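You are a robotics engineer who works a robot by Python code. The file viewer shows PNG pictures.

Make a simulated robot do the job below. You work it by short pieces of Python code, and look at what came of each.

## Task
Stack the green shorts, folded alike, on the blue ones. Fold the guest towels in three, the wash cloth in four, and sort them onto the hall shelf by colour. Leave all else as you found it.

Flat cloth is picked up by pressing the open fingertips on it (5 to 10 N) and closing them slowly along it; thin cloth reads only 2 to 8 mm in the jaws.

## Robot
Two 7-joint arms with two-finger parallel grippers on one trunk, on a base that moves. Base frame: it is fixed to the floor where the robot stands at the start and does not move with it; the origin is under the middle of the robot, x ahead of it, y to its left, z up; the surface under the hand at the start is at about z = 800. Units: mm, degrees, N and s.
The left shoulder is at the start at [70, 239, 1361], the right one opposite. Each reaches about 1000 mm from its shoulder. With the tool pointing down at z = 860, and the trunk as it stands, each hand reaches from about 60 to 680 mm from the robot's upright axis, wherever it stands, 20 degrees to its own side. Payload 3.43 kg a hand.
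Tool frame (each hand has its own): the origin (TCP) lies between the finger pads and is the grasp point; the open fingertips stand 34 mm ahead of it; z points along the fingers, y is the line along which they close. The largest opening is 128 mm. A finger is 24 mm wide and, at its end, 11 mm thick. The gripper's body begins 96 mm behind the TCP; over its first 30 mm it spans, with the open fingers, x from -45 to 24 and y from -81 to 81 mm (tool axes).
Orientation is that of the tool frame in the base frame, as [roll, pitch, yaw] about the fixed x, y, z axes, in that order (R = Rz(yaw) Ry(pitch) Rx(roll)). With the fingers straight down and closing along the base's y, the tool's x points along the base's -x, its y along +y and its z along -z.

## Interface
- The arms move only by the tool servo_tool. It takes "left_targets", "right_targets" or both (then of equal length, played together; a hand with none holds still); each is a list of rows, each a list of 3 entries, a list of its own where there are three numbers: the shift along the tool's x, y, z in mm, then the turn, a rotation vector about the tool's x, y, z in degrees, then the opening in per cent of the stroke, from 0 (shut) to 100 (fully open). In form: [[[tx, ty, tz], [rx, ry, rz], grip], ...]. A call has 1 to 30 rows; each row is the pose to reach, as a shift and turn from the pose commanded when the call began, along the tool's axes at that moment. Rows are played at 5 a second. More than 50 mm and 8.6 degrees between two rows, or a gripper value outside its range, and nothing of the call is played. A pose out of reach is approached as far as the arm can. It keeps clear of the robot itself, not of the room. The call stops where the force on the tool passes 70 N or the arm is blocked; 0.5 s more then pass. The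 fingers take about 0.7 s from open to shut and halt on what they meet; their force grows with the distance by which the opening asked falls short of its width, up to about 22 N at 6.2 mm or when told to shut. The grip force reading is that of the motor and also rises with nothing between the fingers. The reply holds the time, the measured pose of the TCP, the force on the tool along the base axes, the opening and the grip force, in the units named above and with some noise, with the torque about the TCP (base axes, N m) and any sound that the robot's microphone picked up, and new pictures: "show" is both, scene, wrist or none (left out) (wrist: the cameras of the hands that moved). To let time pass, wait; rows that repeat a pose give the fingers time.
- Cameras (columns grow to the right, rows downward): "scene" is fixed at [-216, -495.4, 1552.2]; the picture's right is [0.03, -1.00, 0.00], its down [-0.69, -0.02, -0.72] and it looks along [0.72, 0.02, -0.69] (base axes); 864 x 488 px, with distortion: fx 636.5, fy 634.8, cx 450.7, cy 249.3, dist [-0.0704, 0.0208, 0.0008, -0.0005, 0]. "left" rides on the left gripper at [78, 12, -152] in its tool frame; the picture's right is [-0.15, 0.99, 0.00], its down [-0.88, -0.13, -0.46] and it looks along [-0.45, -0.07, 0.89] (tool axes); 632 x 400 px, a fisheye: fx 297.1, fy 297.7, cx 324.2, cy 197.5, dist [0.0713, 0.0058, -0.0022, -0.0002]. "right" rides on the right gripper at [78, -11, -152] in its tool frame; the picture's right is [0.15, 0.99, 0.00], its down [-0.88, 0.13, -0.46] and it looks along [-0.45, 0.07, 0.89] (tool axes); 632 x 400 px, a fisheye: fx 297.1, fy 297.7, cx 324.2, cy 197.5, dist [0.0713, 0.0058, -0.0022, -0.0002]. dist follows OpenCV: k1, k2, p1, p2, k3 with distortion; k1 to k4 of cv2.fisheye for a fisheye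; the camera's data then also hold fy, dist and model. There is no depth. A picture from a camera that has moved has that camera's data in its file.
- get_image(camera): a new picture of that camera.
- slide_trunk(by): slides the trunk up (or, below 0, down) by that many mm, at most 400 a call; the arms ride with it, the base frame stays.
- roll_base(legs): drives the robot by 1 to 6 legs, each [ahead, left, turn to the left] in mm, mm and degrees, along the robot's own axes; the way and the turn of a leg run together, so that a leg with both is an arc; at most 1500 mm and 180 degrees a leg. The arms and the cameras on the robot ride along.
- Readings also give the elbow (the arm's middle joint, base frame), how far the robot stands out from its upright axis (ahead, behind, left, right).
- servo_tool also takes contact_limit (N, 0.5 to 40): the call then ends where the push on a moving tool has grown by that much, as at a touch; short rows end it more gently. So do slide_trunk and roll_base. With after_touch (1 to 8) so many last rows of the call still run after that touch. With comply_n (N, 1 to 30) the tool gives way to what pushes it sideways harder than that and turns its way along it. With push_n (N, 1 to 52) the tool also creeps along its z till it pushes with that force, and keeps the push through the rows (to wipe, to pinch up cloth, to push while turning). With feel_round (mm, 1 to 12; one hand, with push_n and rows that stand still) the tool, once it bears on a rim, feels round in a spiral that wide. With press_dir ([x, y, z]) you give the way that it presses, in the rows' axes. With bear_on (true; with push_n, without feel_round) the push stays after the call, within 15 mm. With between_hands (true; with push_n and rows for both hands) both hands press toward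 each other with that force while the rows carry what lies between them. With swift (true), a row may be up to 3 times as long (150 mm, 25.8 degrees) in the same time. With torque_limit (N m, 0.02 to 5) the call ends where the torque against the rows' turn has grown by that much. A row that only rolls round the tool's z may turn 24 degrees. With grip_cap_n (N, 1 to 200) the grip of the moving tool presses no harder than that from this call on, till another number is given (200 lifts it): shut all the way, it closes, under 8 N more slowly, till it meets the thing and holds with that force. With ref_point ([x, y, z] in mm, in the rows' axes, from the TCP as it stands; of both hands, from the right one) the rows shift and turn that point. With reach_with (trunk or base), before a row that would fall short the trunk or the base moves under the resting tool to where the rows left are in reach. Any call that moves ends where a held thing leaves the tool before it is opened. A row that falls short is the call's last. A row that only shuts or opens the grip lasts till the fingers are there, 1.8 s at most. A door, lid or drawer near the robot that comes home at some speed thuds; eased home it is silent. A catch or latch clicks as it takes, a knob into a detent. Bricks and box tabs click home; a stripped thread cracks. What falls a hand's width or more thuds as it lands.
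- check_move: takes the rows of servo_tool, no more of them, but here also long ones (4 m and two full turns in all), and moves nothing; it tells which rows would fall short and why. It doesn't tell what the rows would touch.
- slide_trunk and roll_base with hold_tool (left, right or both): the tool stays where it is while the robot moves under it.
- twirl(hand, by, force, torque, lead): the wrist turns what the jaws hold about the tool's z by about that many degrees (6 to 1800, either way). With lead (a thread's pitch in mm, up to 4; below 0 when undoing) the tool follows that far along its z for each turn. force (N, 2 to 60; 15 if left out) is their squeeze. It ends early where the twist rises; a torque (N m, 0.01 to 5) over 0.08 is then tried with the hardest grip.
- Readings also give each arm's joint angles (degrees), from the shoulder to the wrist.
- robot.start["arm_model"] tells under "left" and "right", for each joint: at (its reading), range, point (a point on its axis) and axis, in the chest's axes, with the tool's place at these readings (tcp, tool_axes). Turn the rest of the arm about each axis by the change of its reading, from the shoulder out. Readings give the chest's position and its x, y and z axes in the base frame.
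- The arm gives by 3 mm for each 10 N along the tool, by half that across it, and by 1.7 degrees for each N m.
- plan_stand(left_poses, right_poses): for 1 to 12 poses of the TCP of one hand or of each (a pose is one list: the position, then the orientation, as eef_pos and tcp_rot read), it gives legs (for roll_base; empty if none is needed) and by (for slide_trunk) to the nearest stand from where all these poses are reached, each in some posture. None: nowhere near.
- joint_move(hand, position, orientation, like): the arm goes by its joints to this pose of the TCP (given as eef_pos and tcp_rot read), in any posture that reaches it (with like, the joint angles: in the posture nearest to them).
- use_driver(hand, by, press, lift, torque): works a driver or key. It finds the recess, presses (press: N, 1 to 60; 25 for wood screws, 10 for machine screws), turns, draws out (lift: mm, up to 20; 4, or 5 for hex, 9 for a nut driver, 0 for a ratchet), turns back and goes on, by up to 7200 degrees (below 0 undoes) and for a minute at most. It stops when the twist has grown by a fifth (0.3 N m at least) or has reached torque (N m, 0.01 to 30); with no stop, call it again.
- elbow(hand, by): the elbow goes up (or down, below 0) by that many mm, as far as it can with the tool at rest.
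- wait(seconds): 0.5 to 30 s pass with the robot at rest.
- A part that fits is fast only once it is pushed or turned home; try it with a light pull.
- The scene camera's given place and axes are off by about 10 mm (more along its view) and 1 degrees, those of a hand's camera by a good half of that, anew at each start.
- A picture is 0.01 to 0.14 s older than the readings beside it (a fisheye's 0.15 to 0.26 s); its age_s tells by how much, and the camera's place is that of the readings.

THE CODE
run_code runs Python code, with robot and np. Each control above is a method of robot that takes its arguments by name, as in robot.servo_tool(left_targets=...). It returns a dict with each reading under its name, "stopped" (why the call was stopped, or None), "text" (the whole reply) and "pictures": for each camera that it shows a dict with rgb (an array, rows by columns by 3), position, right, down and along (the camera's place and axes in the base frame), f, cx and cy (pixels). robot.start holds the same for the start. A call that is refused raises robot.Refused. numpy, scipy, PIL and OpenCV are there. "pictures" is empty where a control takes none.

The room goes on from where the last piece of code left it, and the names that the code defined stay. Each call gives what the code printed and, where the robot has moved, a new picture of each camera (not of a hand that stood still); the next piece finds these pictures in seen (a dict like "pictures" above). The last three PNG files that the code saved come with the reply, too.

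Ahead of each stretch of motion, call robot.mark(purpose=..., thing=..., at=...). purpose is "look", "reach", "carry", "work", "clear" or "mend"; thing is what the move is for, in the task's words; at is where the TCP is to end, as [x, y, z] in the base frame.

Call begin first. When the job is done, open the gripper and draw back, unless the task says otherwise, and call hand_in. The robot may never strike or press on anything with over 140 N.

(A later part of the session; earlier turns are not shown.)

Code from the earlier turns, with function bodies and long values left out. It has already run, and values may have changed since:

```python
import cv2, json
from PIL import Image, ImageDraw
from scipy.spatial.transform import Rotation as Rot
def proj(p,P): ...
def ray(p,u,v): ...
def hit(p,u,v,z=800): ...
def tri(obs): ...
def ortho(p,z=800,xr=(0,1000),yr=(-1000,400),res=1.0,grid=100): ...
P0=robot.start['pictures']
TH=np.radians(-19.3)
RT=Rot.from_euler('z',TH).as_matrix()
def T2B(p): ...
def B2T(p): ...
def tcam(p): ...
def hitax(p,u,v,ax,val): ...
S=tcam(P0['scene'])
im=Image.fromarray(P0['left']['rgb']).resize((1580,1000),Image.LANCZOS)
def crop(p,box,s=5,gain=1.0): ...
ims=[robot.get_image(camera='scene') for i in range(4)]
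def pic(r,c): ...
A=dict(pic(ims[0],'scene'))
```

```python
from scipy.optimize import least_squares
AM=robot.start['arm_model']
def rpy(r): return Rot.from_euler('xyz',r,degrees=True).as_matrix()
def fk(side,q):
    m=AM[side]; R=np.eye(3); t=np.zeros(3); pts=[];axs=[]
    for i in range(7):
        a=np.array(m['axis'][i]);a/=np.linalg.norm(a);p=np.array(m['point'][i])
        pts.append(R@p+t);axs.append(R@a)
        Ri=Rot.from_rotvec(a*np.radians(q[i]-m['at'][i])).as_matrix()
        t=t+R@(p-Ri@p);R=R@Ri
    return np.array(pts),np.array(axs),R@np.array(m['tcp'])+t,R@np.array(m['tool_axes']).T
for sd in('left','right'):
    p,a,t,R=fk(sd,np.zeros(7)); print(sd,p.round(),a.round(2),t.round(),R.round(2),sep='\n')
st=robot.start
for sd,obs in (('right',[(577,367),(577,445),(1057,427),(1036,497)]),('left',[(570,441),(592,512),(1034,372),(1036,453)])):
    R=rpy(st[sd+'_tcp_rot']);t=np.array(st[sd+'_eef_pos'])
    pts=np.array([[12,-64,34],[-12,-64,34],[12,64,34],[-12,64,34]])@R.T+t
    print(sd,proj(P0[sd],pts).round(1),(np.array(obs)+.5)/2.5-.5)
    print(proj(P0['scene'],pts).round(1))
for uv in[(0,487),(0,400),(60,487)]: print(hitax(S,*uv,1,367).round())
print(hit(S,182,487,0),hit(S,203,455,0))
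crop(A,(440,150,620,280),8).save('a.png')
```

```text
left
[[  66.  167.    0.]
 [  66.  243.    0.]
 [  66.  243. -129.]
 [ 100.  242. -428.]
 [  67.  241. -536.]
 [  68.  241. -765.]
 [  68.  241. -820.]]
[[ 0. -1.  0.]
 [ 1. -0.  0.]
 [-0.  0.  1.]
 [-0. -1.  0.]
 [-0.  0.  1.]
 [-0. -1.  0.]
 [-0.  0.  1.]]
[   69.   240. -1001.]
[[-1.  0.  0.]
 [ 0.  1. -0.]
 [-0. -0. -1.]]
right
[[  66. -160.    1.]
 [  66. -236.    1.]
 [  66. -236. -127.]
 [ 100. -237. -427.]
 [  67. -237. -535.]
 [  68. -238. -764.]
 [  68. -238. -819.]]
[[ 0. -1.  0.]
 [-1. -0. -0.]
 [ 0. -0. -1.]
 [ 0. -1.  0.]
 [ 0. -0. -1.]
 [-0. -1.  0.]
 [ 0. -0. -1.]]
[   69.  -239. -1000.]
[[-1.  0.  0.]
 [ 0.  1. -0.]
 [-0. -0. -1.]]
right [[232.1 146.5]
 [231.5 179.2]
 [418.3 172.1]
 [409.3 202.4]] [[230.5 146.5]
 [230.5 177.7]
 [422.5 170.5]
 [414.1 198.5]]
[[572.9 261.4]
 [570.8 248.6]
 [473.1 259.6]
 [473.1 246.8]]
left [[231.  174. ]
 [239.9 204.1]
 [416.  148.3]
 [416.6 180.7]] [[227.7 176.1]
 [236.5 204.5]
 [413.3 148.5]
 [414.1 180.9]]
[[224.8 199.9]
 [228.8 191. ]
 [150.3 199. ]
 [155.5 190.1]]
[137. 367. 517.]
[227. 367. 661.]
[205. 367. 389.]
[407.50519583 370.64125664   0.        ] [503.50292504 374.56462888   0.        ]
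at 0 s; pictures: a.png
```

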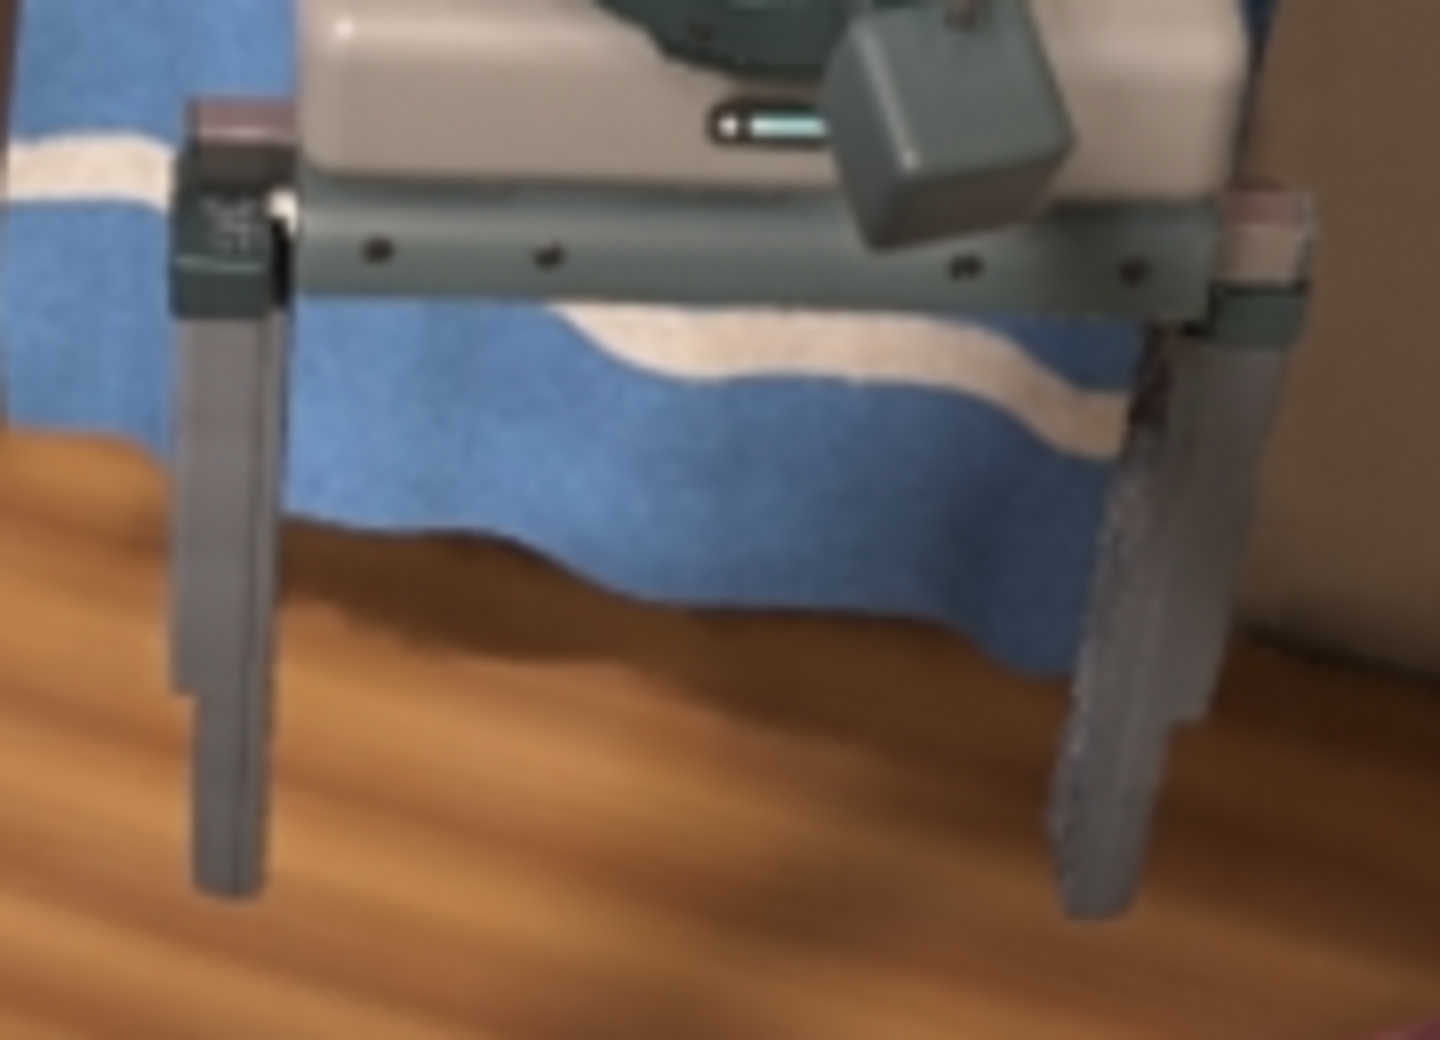

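```python
COR={k:np.zeros(6) for k in('scene','left','right')}
def cor(p,c):
    q=dict(p); M=np.stack([p['right'],p['down'],p['along']],1)
    U_,_,Vt=np.linalg.svd(M); M=U_@Vt
    M2=M@Rot.from_rotvec(np.radians(c[3:])).as_matrix()
    q['position']=p['position']+M@c[:3]; q['right'],q['down'],q['along']=M2.T
    return q
def e(uv,s): return (np.array(uv,float)+.5)/s-.5
FIX=[] # (cam, pic, 3D, uv, sigma)
for sd,obs in (('right',[(577,367),(577,445),(1057,427),(1036,497)]),('left',[(570,441),(592,512),(1034,372),(1036,453)])):
    R=rpy(st[sd+'_tcp_rot']);t=np.array(st[sd+'_eef_pos'])
    pts=np.array([[12,-64,34],[-12,-64,34],[12,64,34],[-12,64,34]])@R.T+t
    for X,o in zip(pts,obs): FIX.append((sd,P0[sd],X,e(o,2.5),1.5))
    if sd=='right':
        FIX.append(('scene',P0['scene'],pts[0],(572.6,263.9),1.));FIX.append(('scene',P0['scene'],pts[2],(472.4,261.4),1.))
    else: FIX.append(('scene',P0['scene'],pts[0],(225,201.5),1.5))
FREE={'wr':([('scene',P0['scene'],e((820,437),2)),('left',P0['left'],e((165,581),2.5))],802),
'wn':([('scene',P0['scene'],e((805,465),2)),('left',P0['left'],e((152,515),2.5)),('right',P0['right'],e((1033,692),2.5))],802),
'cr':([('scene',P0['scene'],e((445,602),2)),('right',P0['right'],e((1447,516),2.5))],802),
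'hi':([('scene',P0['scene'],e((323,803),2)),('right',P0['right'],e((1573,272),2.5))],802),
'no':([('scene',P0['scene'],e((770,710),2)),('right',P0['right'],e((1168,288),2.5))],802),
'co':([('scene',P0['scene'],e((1428,524),2)),('right',P0['right'],e((243,537),2.5))],800),
'pk':([('scene',P0['scene'],e((1380,621),2)),('right',P0['right'],e((290,369),2.5))],None),
'pk2':([('scene',P0['scene'],e((1354,659),2)),('right',P0['right'],e((333,316),2.5))],None),
'b1':([('scene',P0['scene'],e((907,672),2)),('right',P0['right'],e((997,316),2.5))],None),
'b2':([('scene',P0['scene'],e((1167,740),2)),('right',P0['right'],e((616,145),2.5))],None),
}
def bundle():
    names=list(FREE); cams=['scene','left','right']
    X0=[hit(FREE[n][0][0][1],*FREE[n][0][0][2],FREE[n][1] or 810) if FREE[n][1] else tri([(o[1],*o[2]) for o in FREE[n][0]])[0] for n in names]
    def res(x):
        C={c:x[6*i:6*i+6] for i,c in enumerate(cams)}; r=[]
        r+=list(C['scene']/[7,7,12,.7,.7,.7])
        for c in('left','right'): r+=list(C[c]/[3,3,5,.5,.5,.5])
        for c,p,X,uv,sg in FIX: r+=list((proj(cor(p,C[c]),X)-uv)/sg)
        for i,n in enumerate(names):
            X=x[18+3*i:21+3*i]
            for c,p,uv in FREE[n][0]: r+=list((proj(cor(p,C[c]),X)-uv)/1.0)
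            if FREE[n][1]: r.append((X[2]-FREE[n][1])/3)
        return np.array(r)
    so=least_squares(res,np.r_[np.zeros(18),np.ravel(X0)],loss='soft_l1')
    for i,c in enumerate(cams): COR[c]=so.x[6*i:6*i+6]; print(c,COR[c].round(2))
    print('rms',np.sqrt(np.mean(so.fun**2)))
    return {n:so.x[18+3*i:21+3*i] for i,n in enumerate(names)}
for n,X in bundle().items(): print(n,B2T(X).round())
def C(p,name): return tcam(cor(p,COR[name]))
S=C(A,'scene');L=C(P0['left'],'left');Rr=C(P0['right'],'right')
for n,uv in dict(fe1=(0,357),fe2=(270,479),back_r=(713,262),back1=(600,232),back2=(430,187),rw=(685,487),lw=(0,305),lw2=(122,204)).items(): print(n,hit(S,*uv).round())
ortho(S,802,xr=(200,900),yr=(-750,450)).save('a.png');ortho(L,802,xr=(200,900),yr=(-750,450)).save('b.png');ortho(Rr,802,xr=(200,900),yr=(-750,450)).save('c.png')
```

```text
scene [-0.5   2.95  0.48  0.4   0.09 -0.33]
left [ 1.14 -0.1   1.07  0.17  0.23  0.41]
right [-2.25 -0.04  5.01 -0.23  0.26  0.84]
rms 0.5850377704762708
wr [ 753. -161.  804.]
wn [ 714. -163.  800.]
cr [460.  37. 803.]
hi [274.   8. 799.]
no [ 456. -253.  802.]
co [ 842. -688.  799.]
pk [ 697. -658.  814.]
pk2 [ 664. -645.  801.]
b1 [ 512. -335.  823.]
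b2 [ 520. -526.  822.]
fe1 [243. 285. 800.]
fe2 [ 230. -197.  800.]
back_r [ 839. -687.  800.]
back1 [ 845. -490.  800.]
back2 [ 855. -158.  800.]
rw [ 406. -686.  800.]
lw [320. 373. 800.]
lw2 [598. 367. 800.]
at 0 s; pictures: a.png, b.png, c.png
```

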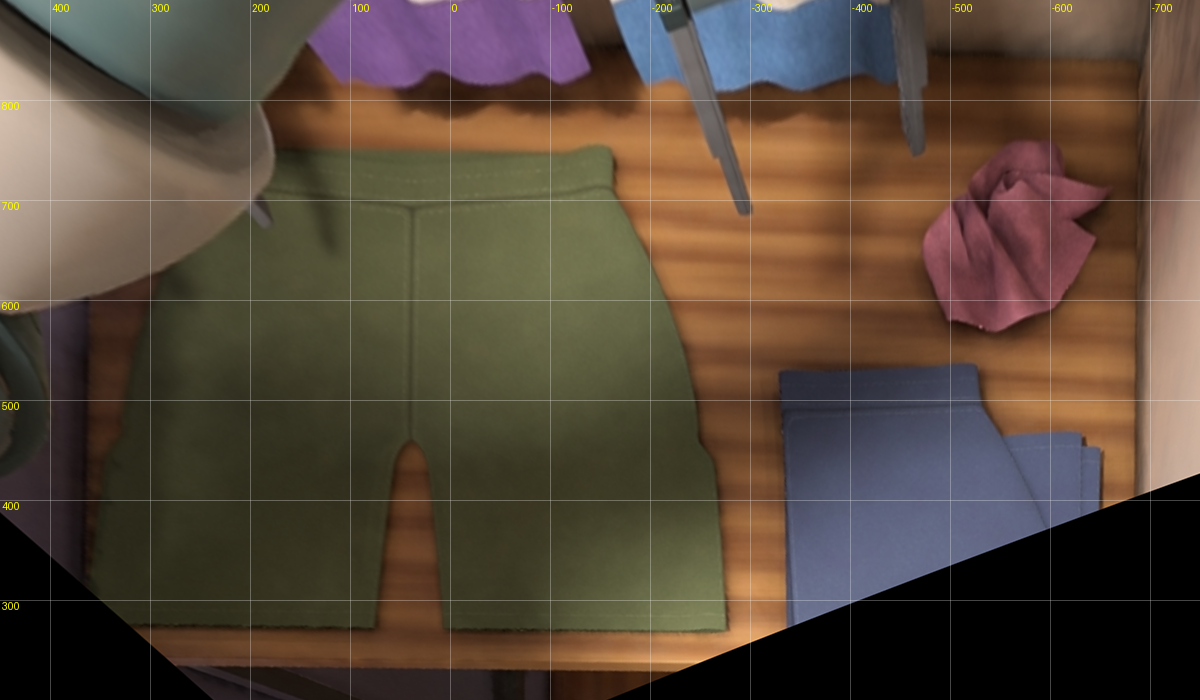

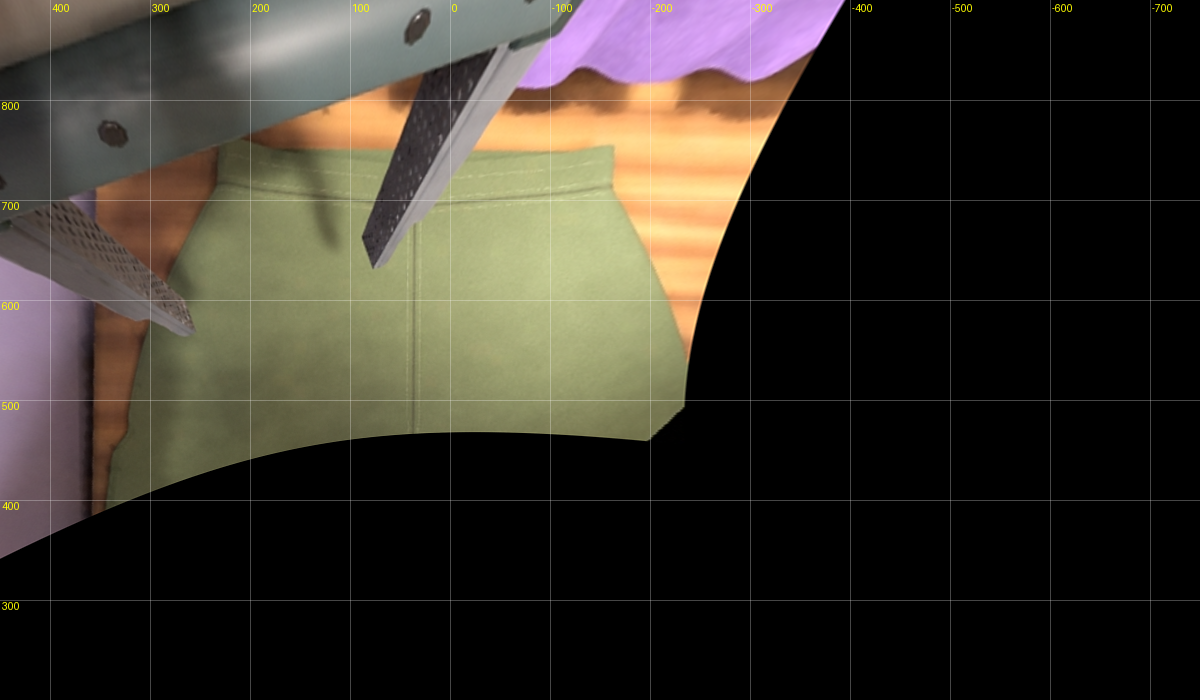

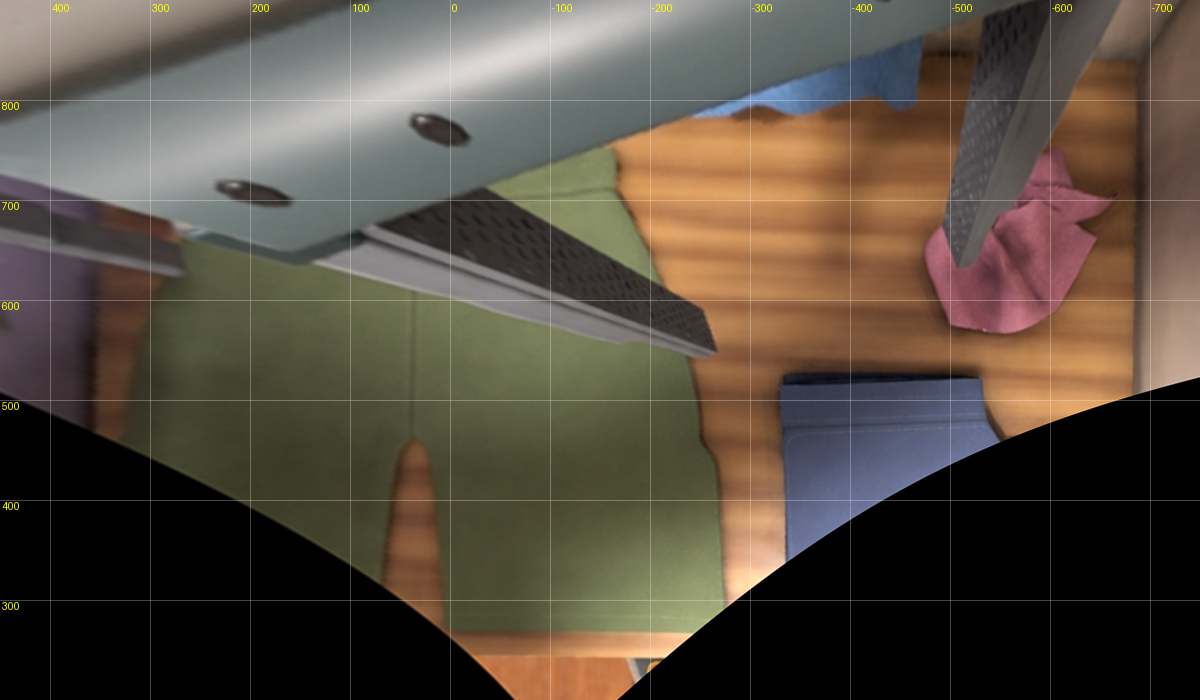

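```python
lib=r'''
def unit(v): v=np.asarray(v,float); return v/np.linalg.norm(v)
def rv(v): return Rot.from_rotvec(np.radians(v)).as_matrix()
D0=np.diag([-1.,1,-1])
def ori(yaw=0,pitch=0,roll=0):
    # table frame; pitch>0: fingers point ahead (away from camera side); roll>0: fingers point to tool +y side
    return rv([0,0,yaw])@rv([0,-pitch,0])@rv([roll,0,0])@D0
_AX={s:[unit(a) for a in AM[s]['axis']] for s in AM}
_K={s:[np.array([[0,-a[2],a[1]],[a[2],0,-a[0]],[-a[1],a[0],0]]) for a in _AX[s]] for s in AM}
_PT={s:np.array(AM[s]['point']) for s in AM}
RNG=np.array(AM['left']['range'])
def fk(side,q):
    m=AM[side]; R=np.eye(3); t=np.zeros(3); pts=np.zeros((7,3));axs=np.zeros((7,3))
    for i in range(7):
        p=_PT[side][i]; pts[i]=R@p+t;axs[i]=R@_AX[side][i]
        a=np.radians(q[i]-m['at'][i]);K=_K[side][i]
        Ri=np.eye(3)+np.sin(a)*K+(1-np.cos(a))*K@K
        t=t+R@(p-Ri@p);R=R@Ri
    return pts,axs,R@np.array(m['tcp'])+t,R@np.array(m['tool_axes']).T
NOW=dict(robot.start)
def upd(r):
    for k,v in r.items():
        if k not in('pictures',): NOW[k]=v
    return r
def chest(): return B2T(NOW['chest position']), RT.T@np.array(NOW['chest axes']).T
def mkchest(U,V,hd,z=1360):
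    R=rv([0,0,hd]); return np.array([U,V,z])+R@[6,0,0],R
def pose(s): return B2T(NOW[s+'_eef_pos']), RT.T@rpy(NOW[s+'_tcp_rot'])
def jq(s): return np.array(NOW[s+'_joint angles'])
def fkw(s,q,ch):
    p,a,t,R=fk(s,q); return p@ch[1].T+ch[0],a@ch[1].T,ch[1]@t+ch[0],ch[1]@R
def ik(s,q,P,R,ch,it=40):
    q=np.array(q,float)
    for _ in range(it):
        p,a,t,Rt=fkw(s,q,ch)
        er=np.r_[P-t,250*Rot.from_matrix(R@Rt.T).as_rotvec()]
        if np.linalg.norm(er)<.5: break
        J=np.vstack([np.cross(a,t-p).T,250*a.T])
        w=np.ones(7)
        n=np.linalg.norm(er); e_=er*min(1,60/n)
        for k in range(3):
            Jw=J*w; dq=np.degrees(w*(Jw.T@np.linalg.solve(Jw@Jw.T+100*np.eye(6),e_)))
            bad=((q+dq>RNG[:,1])&(dq>0)|(q+dq<RNG[:,0])&(dq<0))&(w>0)
            if not bad.any(): break
            w[bad]=0
        q=np.clip(q+dq,RNG[:,0],RNG[:,1])
    return q,np.linalg.norm(er)
def spheres(s,q,ch,op=60):
    p,a,t,R=fkw(s,q,ch); out=[]
    for f in np.linspace(0,1,7): out.append((*(p[1]+(p[3]-p[1])*f),65,0))
    out.append((*p[3],82,1))
    for f in np.linspace(0.25,1,6): out.append((*(p[3]+(p[5]-p[3])*f),55,2))
    out.append((*p[5],60,3)); out.append((*(t-R[:,2]*180),42,3))
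    for y in(-45,0,45):
        for z in(-120,-150): out.append((*(t+R@[-10,y,z]),36,4))
    for y in(-1,1): out.append((*(t+R@[0,y*(op/2+8),-105]),16,4))
    out.append((*(t+R@[84,12 if s=='left' else -11,-163]),28,5))
    for y in(-1,1):
        for z in(-70,-35,0,22): out.append((*(t+R@[0,y*(op/2+4),z]),12,6))
    return np.array(out)
PN=['upper','elbow','fore','wrist','body','cam','finger']
BOX={'lwall':([-2000,365,0],[2000,600,2500]),'rwall':([-2000,-900,0],[2000,-686,2500]),'back':([845,-900,0],[1000,600,2500]),
'table':([240,-686,760],[845,365,800]),'shelf':([650,-686,1155],[845,365,1185]),'rail':([770,-520,820],[845,200,1110])}
def clear(s,q,ch,op=60,skip=()):
    sp=spheres(s,q,ch,op); best=(1e9,)
    for n,(lo,hi) in BOX.items():
        if n in skip: continue
        d=np.linalg.norm(np.maximum(0,np.maximum(np.array(lo)-sp[:,:3],sp[:,:3]-np.array(hi))),axis=1)-sp[:,3]
        if n in('table','rail'): d=np.where(sp[:,4]==6,1e3,d)
        i=d.argmin()
        if d[i]<best[0]: best=(round(d[i]),n,PN[int(sp[i,4])])
    return best
def armarm(ql,qr,ch,op=60):
    a=spheres('left',ql,ch,op);b=spheres('right',qr,ch,op)
    d=np.linalg.norm(a[:,None,:3]-b[None,:,:3],axis=2)-a[:,None,3]-b[None,:,3]
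    i,j=np.unravel_index(d.argmin(),d.shape); return round(d[i,j]),PN[int(a[i,4])],PN[int(b[j,4])]
def family(s,P,R,ch,q0=None,step=8):
    # postures along the self-motion
    seeds=[q0] if q0 is not None else []
    seeds+=[[20,30,0,90,0,-80,0],[0,60,-20,100,50,-60,0],[0,60,20,100,-50,-60,0],[40,10,-30,80,20,-100,40]]
    for sd in seeds:
        q,e_=ik(s,sd,P,R,ch,100)
        if e_<1: break
    else: return []
    out=[q]
    for sg in(1,-1):
        qq=q.copy(); prev=None; lst=[]
        for k in range(40):
            p,a,t,Rt=fkw(s,qq,ch); J=np.vstack([np.cross(a,t-p).T,250*a.T]); n=np.linalg.svd(J)[2][-1]
            if prev is None: n=n*sg*np.sign(n[1]+1e-9)
            elif n@prev<0: n=-n
            prev=n; qn=qq+n*step
            if (qn>RNG[:,1]).any() or (qn<RNG[:,0]).any(): break
            qq,e_=ik(s,qn,P,R,ch)
            if e_>1: break
            lst.append(qq)
        out=out+lst if sg==1 else lst[::-1]+out
    return out
def showfam(s,P,R,ch,every=3,op=60):
    F=family(s,np.array(P,float),R,ch)
    if not F: print(s,P,'unreachable')
    for q in F[::every]: print(' ',s,q.round(),'elb',fkw(s,q,ch)[0][3].round(),clear(s,q,ch,op))
'''
exec(lib)
np.set_printoptions(suppress=True,linewidth=200)
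ch=chest(); print(ch)
for s in('left','right'): print(pose(s)[0],fkw(s,jq(s),ch)[2].round(1),clear(s,jq(s),ch,128))
for ch in(mkchest(-30,-150,10),mkchest(-30,-150,0)):
    print(ch[0])
    showfam('left',[295,320,830],ori(45,25),ch)
    showfam('right',[720,215,830],ori(0,35),ch)
```

```text
(array([   5.78619926,   -1.99997453, 1360.3       ]), array([[ 0.94380095, -0.33051439,  0.00375207],
       [ 0.33051439,  0.94380095, -0.00133491],
       [-0.0031    ,  0.0025    ,  1.        ]]))
[580.15629686 165.34207332 923.4       ] [576.3 166.  925.2] (5, 'lwall', 'elbow')
[ 547.31189353 -415.87745936 1013.5       ] [ 543.7 -414.5 1016.8] (24, 'rwall', 'elbow')
[ -24.09115348 -148.95811093 1360.        ]
  left [  2. -23.  44. 126. -12. -86. -16.] elb [ 64. -36. 958.] (2, 'lwall', 'finger')
  left [ -6. -13.  31. 126.  -8. -89.  -1.] elb [ -1.  21. 938.] (2, 'lwall', 'finger')
  left [-11.  -1.  20. 126.  -4. -90.  15.] elb [-55.  94. 934.] (2, 'lwall', 'finger')
  left [-15.  12.  10. 126.   1. -91.  31.] elb [-92. 179. 947.] (2, 'lwall', 'finger')
  left [-16.  25.  -0. 126.   6. -90.  47.] elb [-107.  266.  977.] (2, 'lwall', 'finger')
  left [-14.  38. -12. 126.  10. -88.  63.] elb [ -99.  346. 1020.] (-63, 'lwall', 'elbow')
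  left [ -9.  49. -25. 126.  13. -85.  78.] elb [ -72.  410. 1069.] (-82, 'lwall', 'elbow')
  left [  0.  58. -41. 126.  15. -81.  90.] elb [ -37.  452. 1114.] (-82, 'lwall', 'elbow')
  left [ 12.  63. -58. 126.  17. -79. 100.] elb [  -2.  477. 1151.] (-82, 'lwall', 'elbow')
  left [ 26.  66. -76. 126.  17. -76. 108.] elb [  30.  490. 1180.] (-82, 'lwall', 'elbow')
  left [ 41.  66. -93. 126.  17. -74. 115.] elb [  61.  498. 1205.] (-82, 'lwall', 'elbow')
  left [  55.   65. -111.  126.   17.  -72.  122.] elb [  94.  500. 1230.] (-82, 'lwall', 'elbow')
  left [  68.   62. -128.  126.   17.  -70.  130.] elb [ 134.  496. 1257.] (-82, 'lwall', 'elbow')
  left [  80.   55. -145.  126.   16.  -67.  141.] elb [ 185.  482. 1287.] (-82, 'lwall', 'elbow')
right [720, 215, 830] unreachable
[ -24. -150. 1360.]
  left [  3. -22.  59. 129.  -7. -87. -20.] elb [ 84. -45. 955.] (2, 'lwall', 'finger')
  left [ -7. -15.  46. 129.  -4. -88.  -5.] elb [ 15.   5. 940.] (2, 'lwall', 'finger')
  left [-15.  -5.  35. 129.  -0. -89.  11.] elb [-45.  74. 940.] (2, 'lwall', 'finger')
  left [-22.   7.  24. 129.   3. -89.  28.] elb [-89. 157. 956.] (2, 'lwall', 'finger')
  left [-27.  20.  15. 129.   7. -87.  45.] elb [-109.  245.  988.] (2, 'lwall', 'finger')
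  left [-29.  33.   5. 129.  10. -85.  62.] elb [-104.  330. 1033.] (-47, 'lwall', 'elbow')
  left [-29.  47.  -5. 129.  12. -81.  78.] elb [ -74.  403. 1086.] (-82, 'lwall', 'elbow')
  left [-25.  59. -18. 129.  13. -78.  93.] elb [ -27.  454. 1138.] (-82, 'lwall', 'elbow')
  left [-16.  68. -34. 129.  13. -76. 105.] elb [  19.  482. 1179.] (-82, 'lwall', 'elbow')
  left [ -3.  73. -51. 129.  13. -74. 113.] elb [  55.  494. 1206.] (-82, 'lwall', 'elbow')
  left [ 12.  75. -69. 129.  12. -73. 119.] elb [  83.  498. 1224.] (-82, 'lwall', 'elbow')
  left [ 27.  76. -87. 129.  12. -72. 124.] elb [ 106.  500. 1238.] (-82, 'lwall', 'elbow')
  left [  43.   75. -105.  129.   11.  -71.  129.] elb [ 130.  499. 1251.] (-82, 'lwall', 'elbow')
  left [  58.   74. -123.  129.   11.  -70.  134.] elb [ 157.  496. 1266.] (-82, 'lwall', 'elbow')
  left [  71.   70. -140.  129.   10.  -68.  142.] elb [ 193.  487. 1282.] (-82, 'lwall', 'elbow')
right [720, 215, 830] unreachable
at 0 s; pictures: none, as the robot has not moved
```

```python
def tcp(tip,R): return np.asarray(tip,float)-34*R[:,2]
def lowtip(R,op): # how far the lowest fingertip corner lies under the tip centre
    return max(-(R@[x,y,0])[2] for x in(-12,12) for y in(-(op/2+11),op/2+11))
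def fold1(n=6):
    out=[]
    for f in np.linspace(0,1,n):
        a=np.pi*f
        RL=ori(45-80*f,25*(1-f)+5*f,30*f); RR=ori(0,35,25*f)
        out.append((tcp([326,38+258*np.cos(a),808+150*np.sin(a)],RL),RL,tcp([728,38+140*np.cos(a),808+85*np.sin(a)],RR),RR))
    return out
def bestq(s,P,R,ch):
    F=family(s,P,R,ch)
    if not F: return None
    sc=[min(clearx(s,q,ch),60)+min(np.min(np.minimum(q-RNG[:,0],RNG[:,1]-q)),25)*2 for q in F]
    return F[int(np.argmax(sc))]
def clearx(s,q,ch):
    sp=spheres(s,q,ch); sp=sp[sp[:,4]<=3]; b=1e9
    for n,(lo,hi) in BOX.items():
        b=min(b,(np.linalg.norm(np.maximum(0,np.maximum(np.array(lo)-sp[:,:3],sp[:,:3]-np.array(hi))),axis=1)-sp[:,3]).min())
    return b
for stand in[(0,-100,19.3,1360),(0,-120,19.3,1300),(0,-120,30,1330)]:
    ch=mkchest(*stand); print(stand)
    ql=qr=None
    for PL,RL,PR,RR in fold1():
        if ql is None: ql=bestq('left',PL,RL,ch);qr=bestq('right',PR,RR,ch)
        if ql is None or qr is None: print('no');break
        ql,el=ik('left',ql,PL,RL,ch);qr,er=ik('right',qr,PR,RR,ch)
        print(ql.round(),fkw('left',ql,ch)[0][3].round(),round(el),clear('left',ql,ch,10),'|',qr.round(),fkw('right',qr,ch)[0][3].round(),round(er),clear('right',qr,ch,10),armarm(ql,qr,ch))
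```

```text
(0, -100, 19.3, 1360)
[-10.   9. -12. 127.  -9. -96.  38.] [-72. 197. 937.] 0 (41, 'lwall', 'body') | [ 59.  -3. -89.  50.  27. -68.  89.] [ 471. -124. 1143.] 0 (86, 'shelf', 'fore') (173, 'body', 'cam')
[  -7.   10.  -19.  139.  -10. -107.   27.] [-54. 204. 935.] 33 (76, 'lwall', 'body') | [ 61.   7. -88.  70.  28. -73.  91.] [ 509. -195. 1156.] 0 (48, 'shelf', 'wrist') (187, 'body', 'wrist')
[  -7.   10.  -42.  144.  -21. -107.   25.] [-55. 192. 934.] 88 (91, 'lwall', 'elbow') | [ 61.  21. -86.  88.  28. -72.  92.] [ 529. -295. 1167.] 0 (29, 'shelf', 'wrist') (204, 'finger', 'cam')
[ -17.  -21.  -54.  128.  -56. -110.   -3.] [-41. -46. 980.] 38 (147, 'lwall', 'upper') | [ 59.  35. -86.  99.  27. -64.  91.] [ 519. -400. 1173.] 0 (29, 'shelf', 'wrist') (130, 'wrist', 'upper')
[  -8.  -21.  -69.  106.  -47. -114.    9.] [ 10. -32. 973.] 30 (147, 'lwall', 'upper') | [ 54.  45. -86. 101.  24. -50.  90.] [ 490. -475. 1173.] 0 (52, 'shelf', 'wrist') (88, 'wrist', 'upper')
[   4.  -23.  -82.   83.  -30. -114.   19.] [ 83. -22. 979.] 0 (83, 'table', 'body') | [ 49.  47. -86.  94.  20. -36.  89.] [ 468. -496. 1156.] 0 (67, 'rail', 'body') (118, 'wrist', 'upper')
(0, -120, 19.3, 1300)
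[  -6.   -2.   -0.  134.  -13. -105.   20.] [-22. 116. 871.] 0 (41, 'lwall', 'body') | [ 65.  -3. -93.  55.  34. -73.  91.] [ 492. -136. 1124.] 0 (79, 'shelf', 'elbow') (173, 'body', 'cam')
[  -7.   -2.  -10.  140.  -19. -105.   10.] [-22. 110. 871.] 67 (83, 'lwall', 'body') | [ 68.   6. -91.  73.  35. -76.  93.] [ 528. -201. 1143.] 0 (41, 'shelf', 'elbow') (173, 'body', 'cam')
[  -9.   -2.  -39.  140.  -38. -105.   11.] [-38.  89. 873.] 118 (152, 'table', 'body') | [ 69.  20. -89.  90.  35. -75.  94.] [ 549. -299. 1155.] 0 (19, 'shelf', 'elbow') (187, 'body', 'cam')
[ -20.  -19.  -57.  136.  -61. -105.   -8.] [-71. -66. 923.] 80 (167, 'lwall', 'upper') | [ 67.  34. -89. 102.  33. -68.  94.] [ 541. -407. 1158.] 0 (27, 'shelf', 'elbow') (137, 'wrist', 'upper')
[ -18.  -19.  -68.  118.  -58. -105.   -3.] [-59. -64. 921.] 72 (145, 'table', 'body') | [ 62.  45. -89. 106.  29. -56.  92.] [ 512. -487. 1152.] 0 (52, 'shelf', 'wrist') (98, 'wrist', 'upper')
[ -12.  -23.  -70.   97.  -53. -106.   -3.] [-13. -73. 923.] 22 (75, 'table', 'body') | [ 57.  48. -90. 101.  25. -42.  91.] [ 489. -515. 1133.] 0 (67, 'rail', 'body') (110, 'wrist', 'upper')
(0, -120, 30, 1330)
[ -4.  -5.  -9. 125. -15. -98.  18.] [-33.  95. 902.] 0 (41, 'lwall', 'body') | [ 43.   3. -48.  65.  -0. -83.  72.] [ 447. -136. 1031.] 0 (86, 'rail', 'body') (173, 'body', 'cam')
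[  -2.   -4.  -18.  135.  -18. -109.    7.] [-19.  98. 903.] 33 (83, 'lwall', 'body') | [ 41.  10. -46.  81.   4. -88.  69.] [ 462. -187. 1023.] 0 (48, 'shelf', 'wrist') (182, 'body', 'fore')
[  -6.   -4.  -42.  140.  -31. -109.    5.] [-48.  68. 904.] 80 (174, 'lwall', 'upper') | [ 35.  20. -41.  98.  10. -89.  66.] [ 469. -273. 1013.] 0 (29, 'shelf', 'wrist') (199, 'body', 'fore')
[ -16.  -20.  -61.  128.  -55. -109.   -8.] [-51. -73. 949.] 55 (174, 'lwall', 'upper') | [ 27.  32. -35. 108.  17. -82.  64.] [ 456. -377. 1014.] 0 (29, 'shelf', 'wrist') (96, 'wrist', 'upper')
[ -13.  -20.  -74.  110.  -51. -109.   -1.] [-40. -69. 948.] 48 (159, 'table', 'body') | [ 17.  42. -30. 110.  23. -68.  62.] [ 426. -465. 1026.] 0 (52, 'shelf', 'wrist') (48, 'wrist', 'upper')
[  -6.  -22.  -81.   90.  -43. -107.    3.] [  4. -58. 947.] 15 (79, 'table', 'body') | [ 11.  45. -29. 105.  26. -52.  59.] [ 402. -498. 1029.] 0 (67, 'rail', 'body') (59, 'wrist', 'upper')
at 0 s; pictures: none, as the robot has not moved
```

```python
def fold1(n=7):
    out=[]
    for f in np.linspace(0,1,n):
        a=np.pi*f
        RL=ori(45-80*f,np.interp(f,[0,.3,1],[18,0,0]),25*f); RR=ori(0,35,25*f)
        out.append((tcp([326,38+258*np.cos(a),808+140*np.sin(a)],RL),RL,tcp([728,38+140*np.cos(a),808+80*np.sin(a)],RR),RR))
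    return out
for stand in[(-20,-100,30,1440),(-30,-100,30,1400),(-20,-80,19.3,1420),(-60,-100,35,1400)]:
    ch=mkchest(*stand); print(stand)
    ql=qr=None
    for PL,RL,PR,RR in fold1():
        if ql is None: ql=bestq('left',PL,RL,ch);qr=bestq('right',PR,RR,ch)
        if ql is None or qr is None: print('no');break
        ql,el=ik('left',ql,PL,RL,ch);qr,er=ik('right',qr,PR,RR,ch)
        print(ql.round(),fkw('left',ql,ch)[0][3].round(),round(el),clear('left',ql,ch,10),'|',qr.round(),fkw('right',qr,ch)[0][3].round(),round(er),clear('right',qr,ch,10),armarm(ql,qr,ch))
```

```text
(-20, -100, 30, 1440)
[  0.   5. -20. 106.  -6. -90.  35.] [ -63.  183. 1012.] 0 (28, 'lwall', 'body') | [ 45.   3. -62.  44.   6. -63.  81.] [ 430. -103. 1151.] 0 (86, 'rail', 'body') (162, 'body', 'wrist')
[   8.    4.  -24.  111.   -1. -112.   25.] [  -9.  203. 1020.] 0 (45, 'lwall', 'body') | [ 43.  11. -60.  62.   8. -69.  80.] [ 451. -167. 1142.] 0 (55, 'shelf', 'wrist') (143, 'body', 'wrist')
[   1.   -7.  -28.  116.  -17. -112.    8.] [  -8.  105. 1018.] 55 (137, 'lwall', 'body') | [ 39.  22. -58.  79.  11. -70.  79.] [ 464. -248. 1138.] 0 (36, 'shelf', 'wrist') (150, 'body', 'wrist')
[   0.   -7.  -49.  116.  -20. -112.   14.] [ -17.   89. 1019.] 72 (154, 'lwall', 'upper') | [ 35.  33. -56.  90.  15. -66.  78.] [ 464. -337. 1145.] 0 (29, 'shelf', 'wrist') (164, 'body', 'fore')
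[  -6.  -21.  -60.  101.  -35. -112.    6.] [  -7.  -19. 1050.] 37 (154, 'lwall', 'upper') | [ 29.  43. -54.  95.  17. -56.  78.] [ 450. -414. 1160.] 0 (36, 'shelf', 'wrist') (107, 'wrist', 'upper')
[  25.  -21.  -95.   84.   12. -112.   44.] [ 154.   70. 1087.] 27 (154, 'lwall', 'upper') | [ 24.  48. -54.  93.  19. -43.  77.] [ 433. -460. 1170.] 0 (60, 'shelf', 'wrist') (89, 'wrist', 'upper')
[   1.  -21.  -79.   72.  -31. -105.    9.] [  23.   -5. 1051.] 119 (76, 'table', 'body') | [ 21.  48. -54.  85.  19. -30.  75.] [ 422. -467. 1164.] 0 (67, 'rail', 'body') (152, 'wrist', 'upper')
(-30, -100, 30, 1400)
[  0.  -3. -13. 110. -11. -95.  25.] [-42. 136. 973.] 0 (28, 'lwall', 'body') | [ 43.   3. -49.  51.  -1. -69.  73.] [ 415. -112. 1101.] 0 (86, 'rail', 'body') (160, 'body', 'fore')
[   4.   -3.  -17.  115.   -9. -108.   15.] [-14. 148. 977.] 33 (46, 'lwall', 'body') | [ 40.   9. -47.  67.   3. -74.  70.] [ 426. -164. 1089.] 0 (55, 'shelf', 'wrist') (157, 'body', 'wrist')
[   2.   -3.  -31.  120.  -12. -108.   12.] [-30. 131. 975.] 94 (134, 'lwall', 'body') | [ 35.  18. -44.  82.   7. -76.  67.] [ 433. -238. 1079.] 0 (36, 'shelf', 'wrist') (165, 'body', 'fore')
[   2.   -3.  -51.  121.  -15. -108.   17.] [-30. 120. 975.] 112 (154, 'lwall', 'upper') | [ 30.  29. -41.  93.  13. -73.  66.] [ 428. -323. 1078.] 0 (29, 'shelf', 'wrist') (172, 'body', 'fore')
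[   1.  -10.  -66.  111.  -22. -108.   16.] [-13.  65. 985.] 100 (154, 'lwall', 'upper') | [ 23.  38. -37.  98.  19. -64.  64.] [ 413. -404. 1089.] 0 (36, 'shelf', 'wrist') (131, 'wrist', 'upper')
[  32.  -18.  -96.   94.   20. -114.   49.] [ 171.  110. 1060.] 53 (154, 'lwall', 'upper') | [ 16.  44. -35.  97.  24. -51.  61.] [ 394. -456. 1101.] 0 (60, 'shelf', 'wrist') (75, 'wrist', 'upper')
[   4.  -22.  -84.   75.  -23. -111.   10.] [  32.   -4. 1016.] 128 (68, 'table', 'body') | [ 14.  45. -36.  90.  28. -38.  57.] [ 384. -469. 1102.] 0 (67, 'rail', 'body') (101, 'wrist', 'upper')
(-20, -80, 19.3, 1420)
[ -8.  -1.  -5. 116. -11. -92.  28.] [-52. 152. 991.] 0 (28, 'lwall', 'body') | [ 56.  -7. -92.  35.  28. -56.  87.] [ 428.  -84. 1186.] 0 (86, 'rail', 'body') (162, 'body', 'wrist')
[  -4.   -1.   -9.  122.   -9. -106.   18.] [-27. 164. 990.] 33 (46, 'lwall', 'body') | [ 58.   4. -92.  56.  27. -62.  91.] [ 471. -156. 1197.] 0 (55, 'shelf', 'wrist') (160, 'body', 'wrist')
[  -7.   -1.  -24.  127.  -13. -106.   16.] [-43. 150. 991.] 93 (127, 'lwall', 'upper') | [ 59.  16. -91.  74.  27. -63.  93.] [ 497. -241. 1208.] 0 (36, 'shelf', 'wrist') (177, 'body', 'wrist')
[  -5.   -1.  -45.  125.  -19. -106.   20.] [-37. 141. 991.] 111 (127, 'lwall', 'upper') | [ 59.  28. -91.  86.  25. -59.  93.] [ 500. -330. 1217.] 0 (29, 'shelf', 'wrist') (198, 'body', 'cam')
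[  -8.  -22.  -53.  106.  -41. -113.    6.] [  -3.  -16. 1035.] 41 (127, 'lwall', 'upper') | [ 56.  38. -91.  91.  23. -50.  93.] [ 485. -406. 1222.] 0 (36, 'shelf', 'wrist') (123, 'wrist', 'upper')
[   4.  -22.  -70.   87.  -25. -113.   21.] [  68.    4. 1038.] 28 (127, 'lwall', 'upper') | [ 52.  44. -91.  89.  20. -38.  92.] [ 464. -450. 1218.] 0 (59, 'shelf', 'fore') (106, 'wrist', 'upper')
[  20.  -22.  -92.   69.    0. -113.   36.] [ 157.   34. 1060.] 84 (77, 'table', 'body') | [ 48.  44. -90.  82.  17. -26.  93.] [ 448. -457. 1200.] 0 (67, 'rail', 'body') (148, 'wrist', 'upper')
(-60, -100, 35, 1400)
[  7.  -3. -21. 102. -10. -94.  29.] [-51. 159. 980.] 0 (28, 'lwall', 'body') | [ 38.   3. -28.  52. -11. -67.  62.] [ 374.  -90. 1084.] 0 (86, 'rail', 'body') (148, 'body', 'fore')
[  12.   -4.  -25.  107.   -6. -107.   19.] [-21. 172. 988.] 32 (45, 'lwall', 'body') | [ 34.   7. -26.  67.  -7. -73.  57.] [ 374. -134. 1065.] 0 (55, 'shelf', 'wrist') (143, 'body', 'fore')
[  11.   -4.  -38.  110.   -5. -107.   18.] [-24. 162. 987.] 95 (121, 'lwall', 'elbow') | [ 28.  14. -23.  82.  -0. -76.  53.] [ 373. -198. 1048.] 0 (36, 'shelf', 'wrist') (136, 'body', 'fore')
[   0.  -15.  -49.  112.  -26. -107.    5.] [-44.  44. 992.] 96 (160, 'lwall', 'upper') | [ 21.  22. -18.  92.   8. -74.  49.] [ 366. -277. 1040.] 0 (29, 'shelf', 'wrist') (123, 'body', 'fore')
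[   6.  -20.  -67.   99.  -21. -114.   14.] [   8.   29. 1012.] 62 (160, 'lwall', 'upper') | [ 13.  30. -13.  97.  18. -67.  46.] [ 349. -353. 1043.] 0 (36, 'shelf', 'wrist') (57, 'wrist', 'upper')
[  31.  -20.  -96.   92.   18. -114.   44.] [ 125.  108. 1063.] 64 (160, 'lwall', 'upper') | [  7.  34.  -9.  94.  26. -56.  41.] [ 332. -406. 1052.] 0 (60, 'shelf', 'wrist') (35, 'wrist', 'upper')
[ -12.  -23.  -73.   73.  -44. -111.  -17.] [ -86.  -62. 1025.] 251 (85, 'table', 'body') | [  4.  36. -10.  88.  34. -44.  34.] [ 324. -423. 1056.] 0 (67, 'rail', 'body') (73, 'wrist', 'upper')
at 0 s; pictures: none, as the robot has not moved
```

```python
lib2=r'''
from scipy.interpolate import PchipInterpolator
from scipy.spatial.transform import RotationSpline, Slerp
GR={'left':100.,'right':100.}
def pct(mm): return float(np.clip(mm/128*100,0,100))
def build(ways,step=40,astep=7.0,nmin=1,ease=True,start=None):
    # ways: side -> list of (P,R,grip%) in the table frame (same count for both). returns side -> list of (P,R,g) per row
    n=len(next(iter(ways.values()))); K={}
    for s,w in ways.items():
        P,R=(start[s] if start and s in start else pose(s)); k=[(P,R,GR[s])]
        for a in w: k.append((np.array(a[0],float) if a[0] is not None else k[-1][0], a[1] if a[1] is not None else k[-1][1], a[2] if len(a)>2 and a[2] is not None else k[-1][2]))
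        K[s]=k
    d=[max(max(np.linalg.norm(k[i+1][0]-k[i][0])/step,np.degrees(Rot.from_matrix(k[i+1][1]@k[i][1].T).magnitude())/astep,.05) for k in K.values()) for i in range(n)]
    t=np.r_[0,np.cumsum(d)]; N=max(int(np.ceil(t[-1]))+(1 if ease else 0),nmin)
    while True:
        if ease and N>=3:
            w=np.ones(N); w[0]=w[-1]=.5; u=np.cumsum(w)/w.sum()*t[-1]
        else: u=np.linspace(0,t[-1],N+1)[1:]
        u=np.minimum(u,t[-1]); out={}; ok=True
        for s,k in K.items():
            Ps=PchipInterpolator(t,np.array([a[0] for a in k]))(u); Rs=Slerp(t,Rot.from_matrix(np.array([a[1] for a in k])))(u); gs=np.interp(u,t,[a[2] for a in k])
            out[s]=[(Ps[i],Rs[i].as_matrix(),gs[i]) for i in range(N)]
            if np.linalg.norm(np.diff(np.vstack([k[0][0],Ps]),axis=0),axis=1).max()>min(48,step*1.25): ok=False
            Ra=Rot.concatenate([Rot.from_matrix(k[0][1]),Rs])
            if np.degrees((Ra[1:]*Ra[:-1].inv()).magnitude()).max()>8.2: ok=False
        if ok: return out
        N+=1
def torows(s,path,start=None):
    P0_,R0=start or pose(s)
    return [[[round(float(x),2) for x in R0.T@(P-P0_)],[round(float(x),3) for x in np.degrees(Rot.from_matrix(R0.T@R).as_rotvec())],round(float(np.clip(g,0,100)),1)] for P,R,g in path]
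def sim(path,ch=None,q=None,verbose=True,skip=()):
    ch=ch or chest(); q=q or {s:jq(s) for s in('left','right')}; q=dict(q)
    N=len(next(iter(path.values()))); worst={s:(1e9,) for s in path}; err={s:0 for s in path}; aa=(1e9,)
    for i in range(N):
        for s in path:
            P,R,g=path[s][i]; q[s],e_=ik(s,q[s],P,R,ch); err[s]=max(err[s],e_)
            c=clear(s,q[s],ch,g*1.28,skip)
            if c[0]<worst[s][0]: worst[s]=c+(i,)
        c=armarm(q['left'],q['right'],ch)
        if c[0]<aa[0]: aa=c+(i,)
    if verbose:
        for s in path: print(' sim',s,N,'rows err',round(err[s]),'clear',worst[s],'q',q[s].round(),'elb',fkw(s,q[s],ch)[0][3].round())
        print(' arms',aa)
    return q
def chk(path):
    r=robot.check_move(**{s+'_targets':torows(s,p[:30]) for s,p in path.items()}); print(r['text']); return r
def rep(r=None,sides=('left','right')):
    if r is not None and r.get('stopped'): print('STOPPED',r['stopped'])
    for s in sides:
        P,R=pose(s)
        print(s,'tcp',P.round(1),'tip',(P+34*R[:,2]).round(1),'F',B2T(NOW[s+'_force']).round(1),'op',NOW[s+'_opening'],'gf',NOW[s+'_grasp_force'],'q',jq(s).round(),'elb',B2T(NOW[s+'_elbow']).round(),clear(s,jq(s),chest(),NOW[s+'_opening']))
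    if r is not None:
        ex=[l for l in r['text'].split('\n') if not any(l.startswith(k) for k in('left_','right_','trunk travel','robot x','stands out','chest ','time_s'))]
        if ex: print('\n'.join(ex))
LOG=[]
def play(path,quiet=False,**kw):
    N=len(next(iter(path.values()))); r=None
    for i in range(0,N,30):
        q0={s:jq(s) for s in path}; ch0=chest()
        r=upd(robot.servo_tool(**{s+'_targets':torows(s,p[i:i+30]) for s,p in path.items()},**kw))
        LOG.append((q0,ch0,{s:p[i:i+30] for s,p in path.items()},{s:jq(s) for s in path},chest()))
        for s,p in path.items(): GR[s]=p[min(i+29,N-1)][2]
        if r.get('stopped'): break
    if not quiet: rep(r,tuple(path))
    return r
def mark(purpose,thing,at): robot.mark(purpose=purpose,thing=thing,at=[round(float(x)) for x in T2B(at)])
def grab(name,n=1):
    ps=[robot.get_image(camera=name)['pictures'][name] for _ in range(n)]
    p=dict(ps[-1]); p['rgb']=np.mean([a['rgb'] for a in ps],0).astype('uint8'); p['raw']=dict(p); q=C(p,name); return q
def big(p,s=2,gain=1.): return crop(p,(0,0,p['rgb'].shape[1],p['rgb'].shape[0]),s,gain)
'''
exec(lib2)
path=build({'right':[([510,-100,950],ori(10,35),pct(56))]})
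sim(path); chk(path)
```

```text
sim right 10 rows err 0 clear (6, 'rwall', 'elbow', 2) q [  5.  39. -34. 141.   7. -99.  57.] elb [ 285. -425. 1020.]
 arms (160, 'cam', 'body', 9)
every row is in reach
at 0 s; pictures: scene
```

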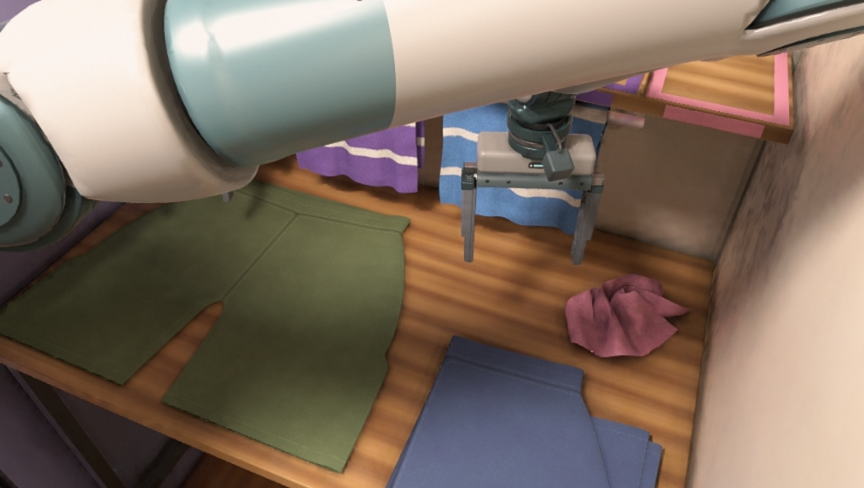

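```python
for w in ([([570,-280,990],ori(25,5),80),([580,-40,940],ori(25,30),pct(56))],
          [([565,-260,980],ori(30,0),80),([590,-20,930],ori(25,30),pct(56))]):
    path=build({'right':w}); 
    q=jq('right');ch=chest()
    for P,R,g in path['right']:
        q,e_=ik('right',q,P,R,ch); print(q.round(),fkw('right',q,ch)[0][3].round(),clear('right',q,ch),armarm(jq('left'),q,ch,128))
    print()
```

```text
[-14. 102. -16. 117.  86. -57.  27.] [ 332. -584. 1427.] (20, 'rwall', 'elbow') (343, 'upper', 'upper')
[-36.  97.  11. 119.  81. -63.  31.] [ 342. -585. 1386.] (19, 'rwall', 'elbow') (343, 'upper', 'upper')
[-45. 107.  13. 120.  80. -52.  39.] [ 389. -551. 1429.] (30, 'shelf', 'body') (336, 'body', 'finger')
[-53. 113.  17. 122.  77. -48.  46.] [ 424. -521. 1441.] (29, 'shelf', 'body') (300, 'body', 'finger')
[-58. 116.  21. 124.  69. -45.  57.] [ 447. -499. 1440.] (37, 'shelf', 'body') (264, 'body', 'finger')
[-64. 120.  26. 126.  59. -44.  69.] [ 469. -477. 1431.] (46, 'shelf', 'body') (229, 'finger', 'finger')
[-65. 129.  22. 127.  46. -40.  88.] [ 504. -423. 1450.] (56, 'shelf', 'body') (191, 'finger', 'finger')
[-65. 143.  14. 128.  27. -36. 117.] [ 539. -332. 1477.] (68, 'shelf', 'body') (153, 'finger', 'finger')
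[-65. 143.  17. 129.  24. -37. 119.] [ 539. -331. 1477.] (64, 'shelf', 'body') (126, 'finger', 'finger')
[-65. 143.  19. 129.  22. -37. 121.] [ 539. -330. 1478.] (60, 'shelf', 'body') (103, 'finger', 'finger')
[-65. 143.  20. 129.  21. -37. 122.] [ 539. -329. 1478.] (58, 'shelf', 'body') (92, 'finger', 'finger')

[-15. 101. -15. 117.  86. -58.  27.] [ 333. -584. 1426.] (20, 'rwall', 'elbow') (343, 'upper', 'upper')
[-38.  98.  11. 118.  82. -63.  30.] [ 348. -581. 1392.] (23, 'rwall', 'elbow') (343, 'upper', 'upper')
[-47. 108.  14. 119.  83. -54.  35.] [ 396. -545. 1431.] (29, 'shelf', 'body') (340, 'body', 'body')
[-54. 114.  18. 120.  83. -50.  39.] [ 433. -512. 1443.] (25, 'shelf', 'body') (304, 'body', 'body')
[-60. 120.  22. 120.  81. -47.  44.] [ 463. -480. 1447.] (25, 'shelf', 'body') (268, 'body', 'body')
[-64. 123.  25. 122.  72. -44.  56.] [ 480. -460. 1442.] (34, 'shelf', 'body') (237, 'body', 'body')
[-64. 130.  21. 124.  60. -37.  73.] [ 508. -414. 1457.] (45, 'shelf', 'body') (205, 'body', 'body')
[-66. 140.  17. 125.  44. -33.  96.] [ 533. -353. 1470.] (56, 'shelf', 'body') (168, 'finger', 'finger')
[-66. 140.  19. 126.  37. -34. 104.] [ 533. -352. 1471.] (54, 'shelf', 'body') (142, 'finger', 'finger')
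[-66. 140.  20. 127.  31. -34. 109.] [ 534. -352. 1471.] (52, 'shelf', 'body') (118, 'finger', 'finger')
[-66. 140.  22. 128.  26. -34. 114.] [ 534. -351. 1472.] (48, 'shelf', 'body') (97, 'finger', 'finger')
[-66. 140.  23. 128.  24. -34. 116.] [ 534. -351. 1472.] (46, 'shelf', 'body') (86, 'finger', 'finger')
at 0 s; pictures: none, as the robot has not moved
```

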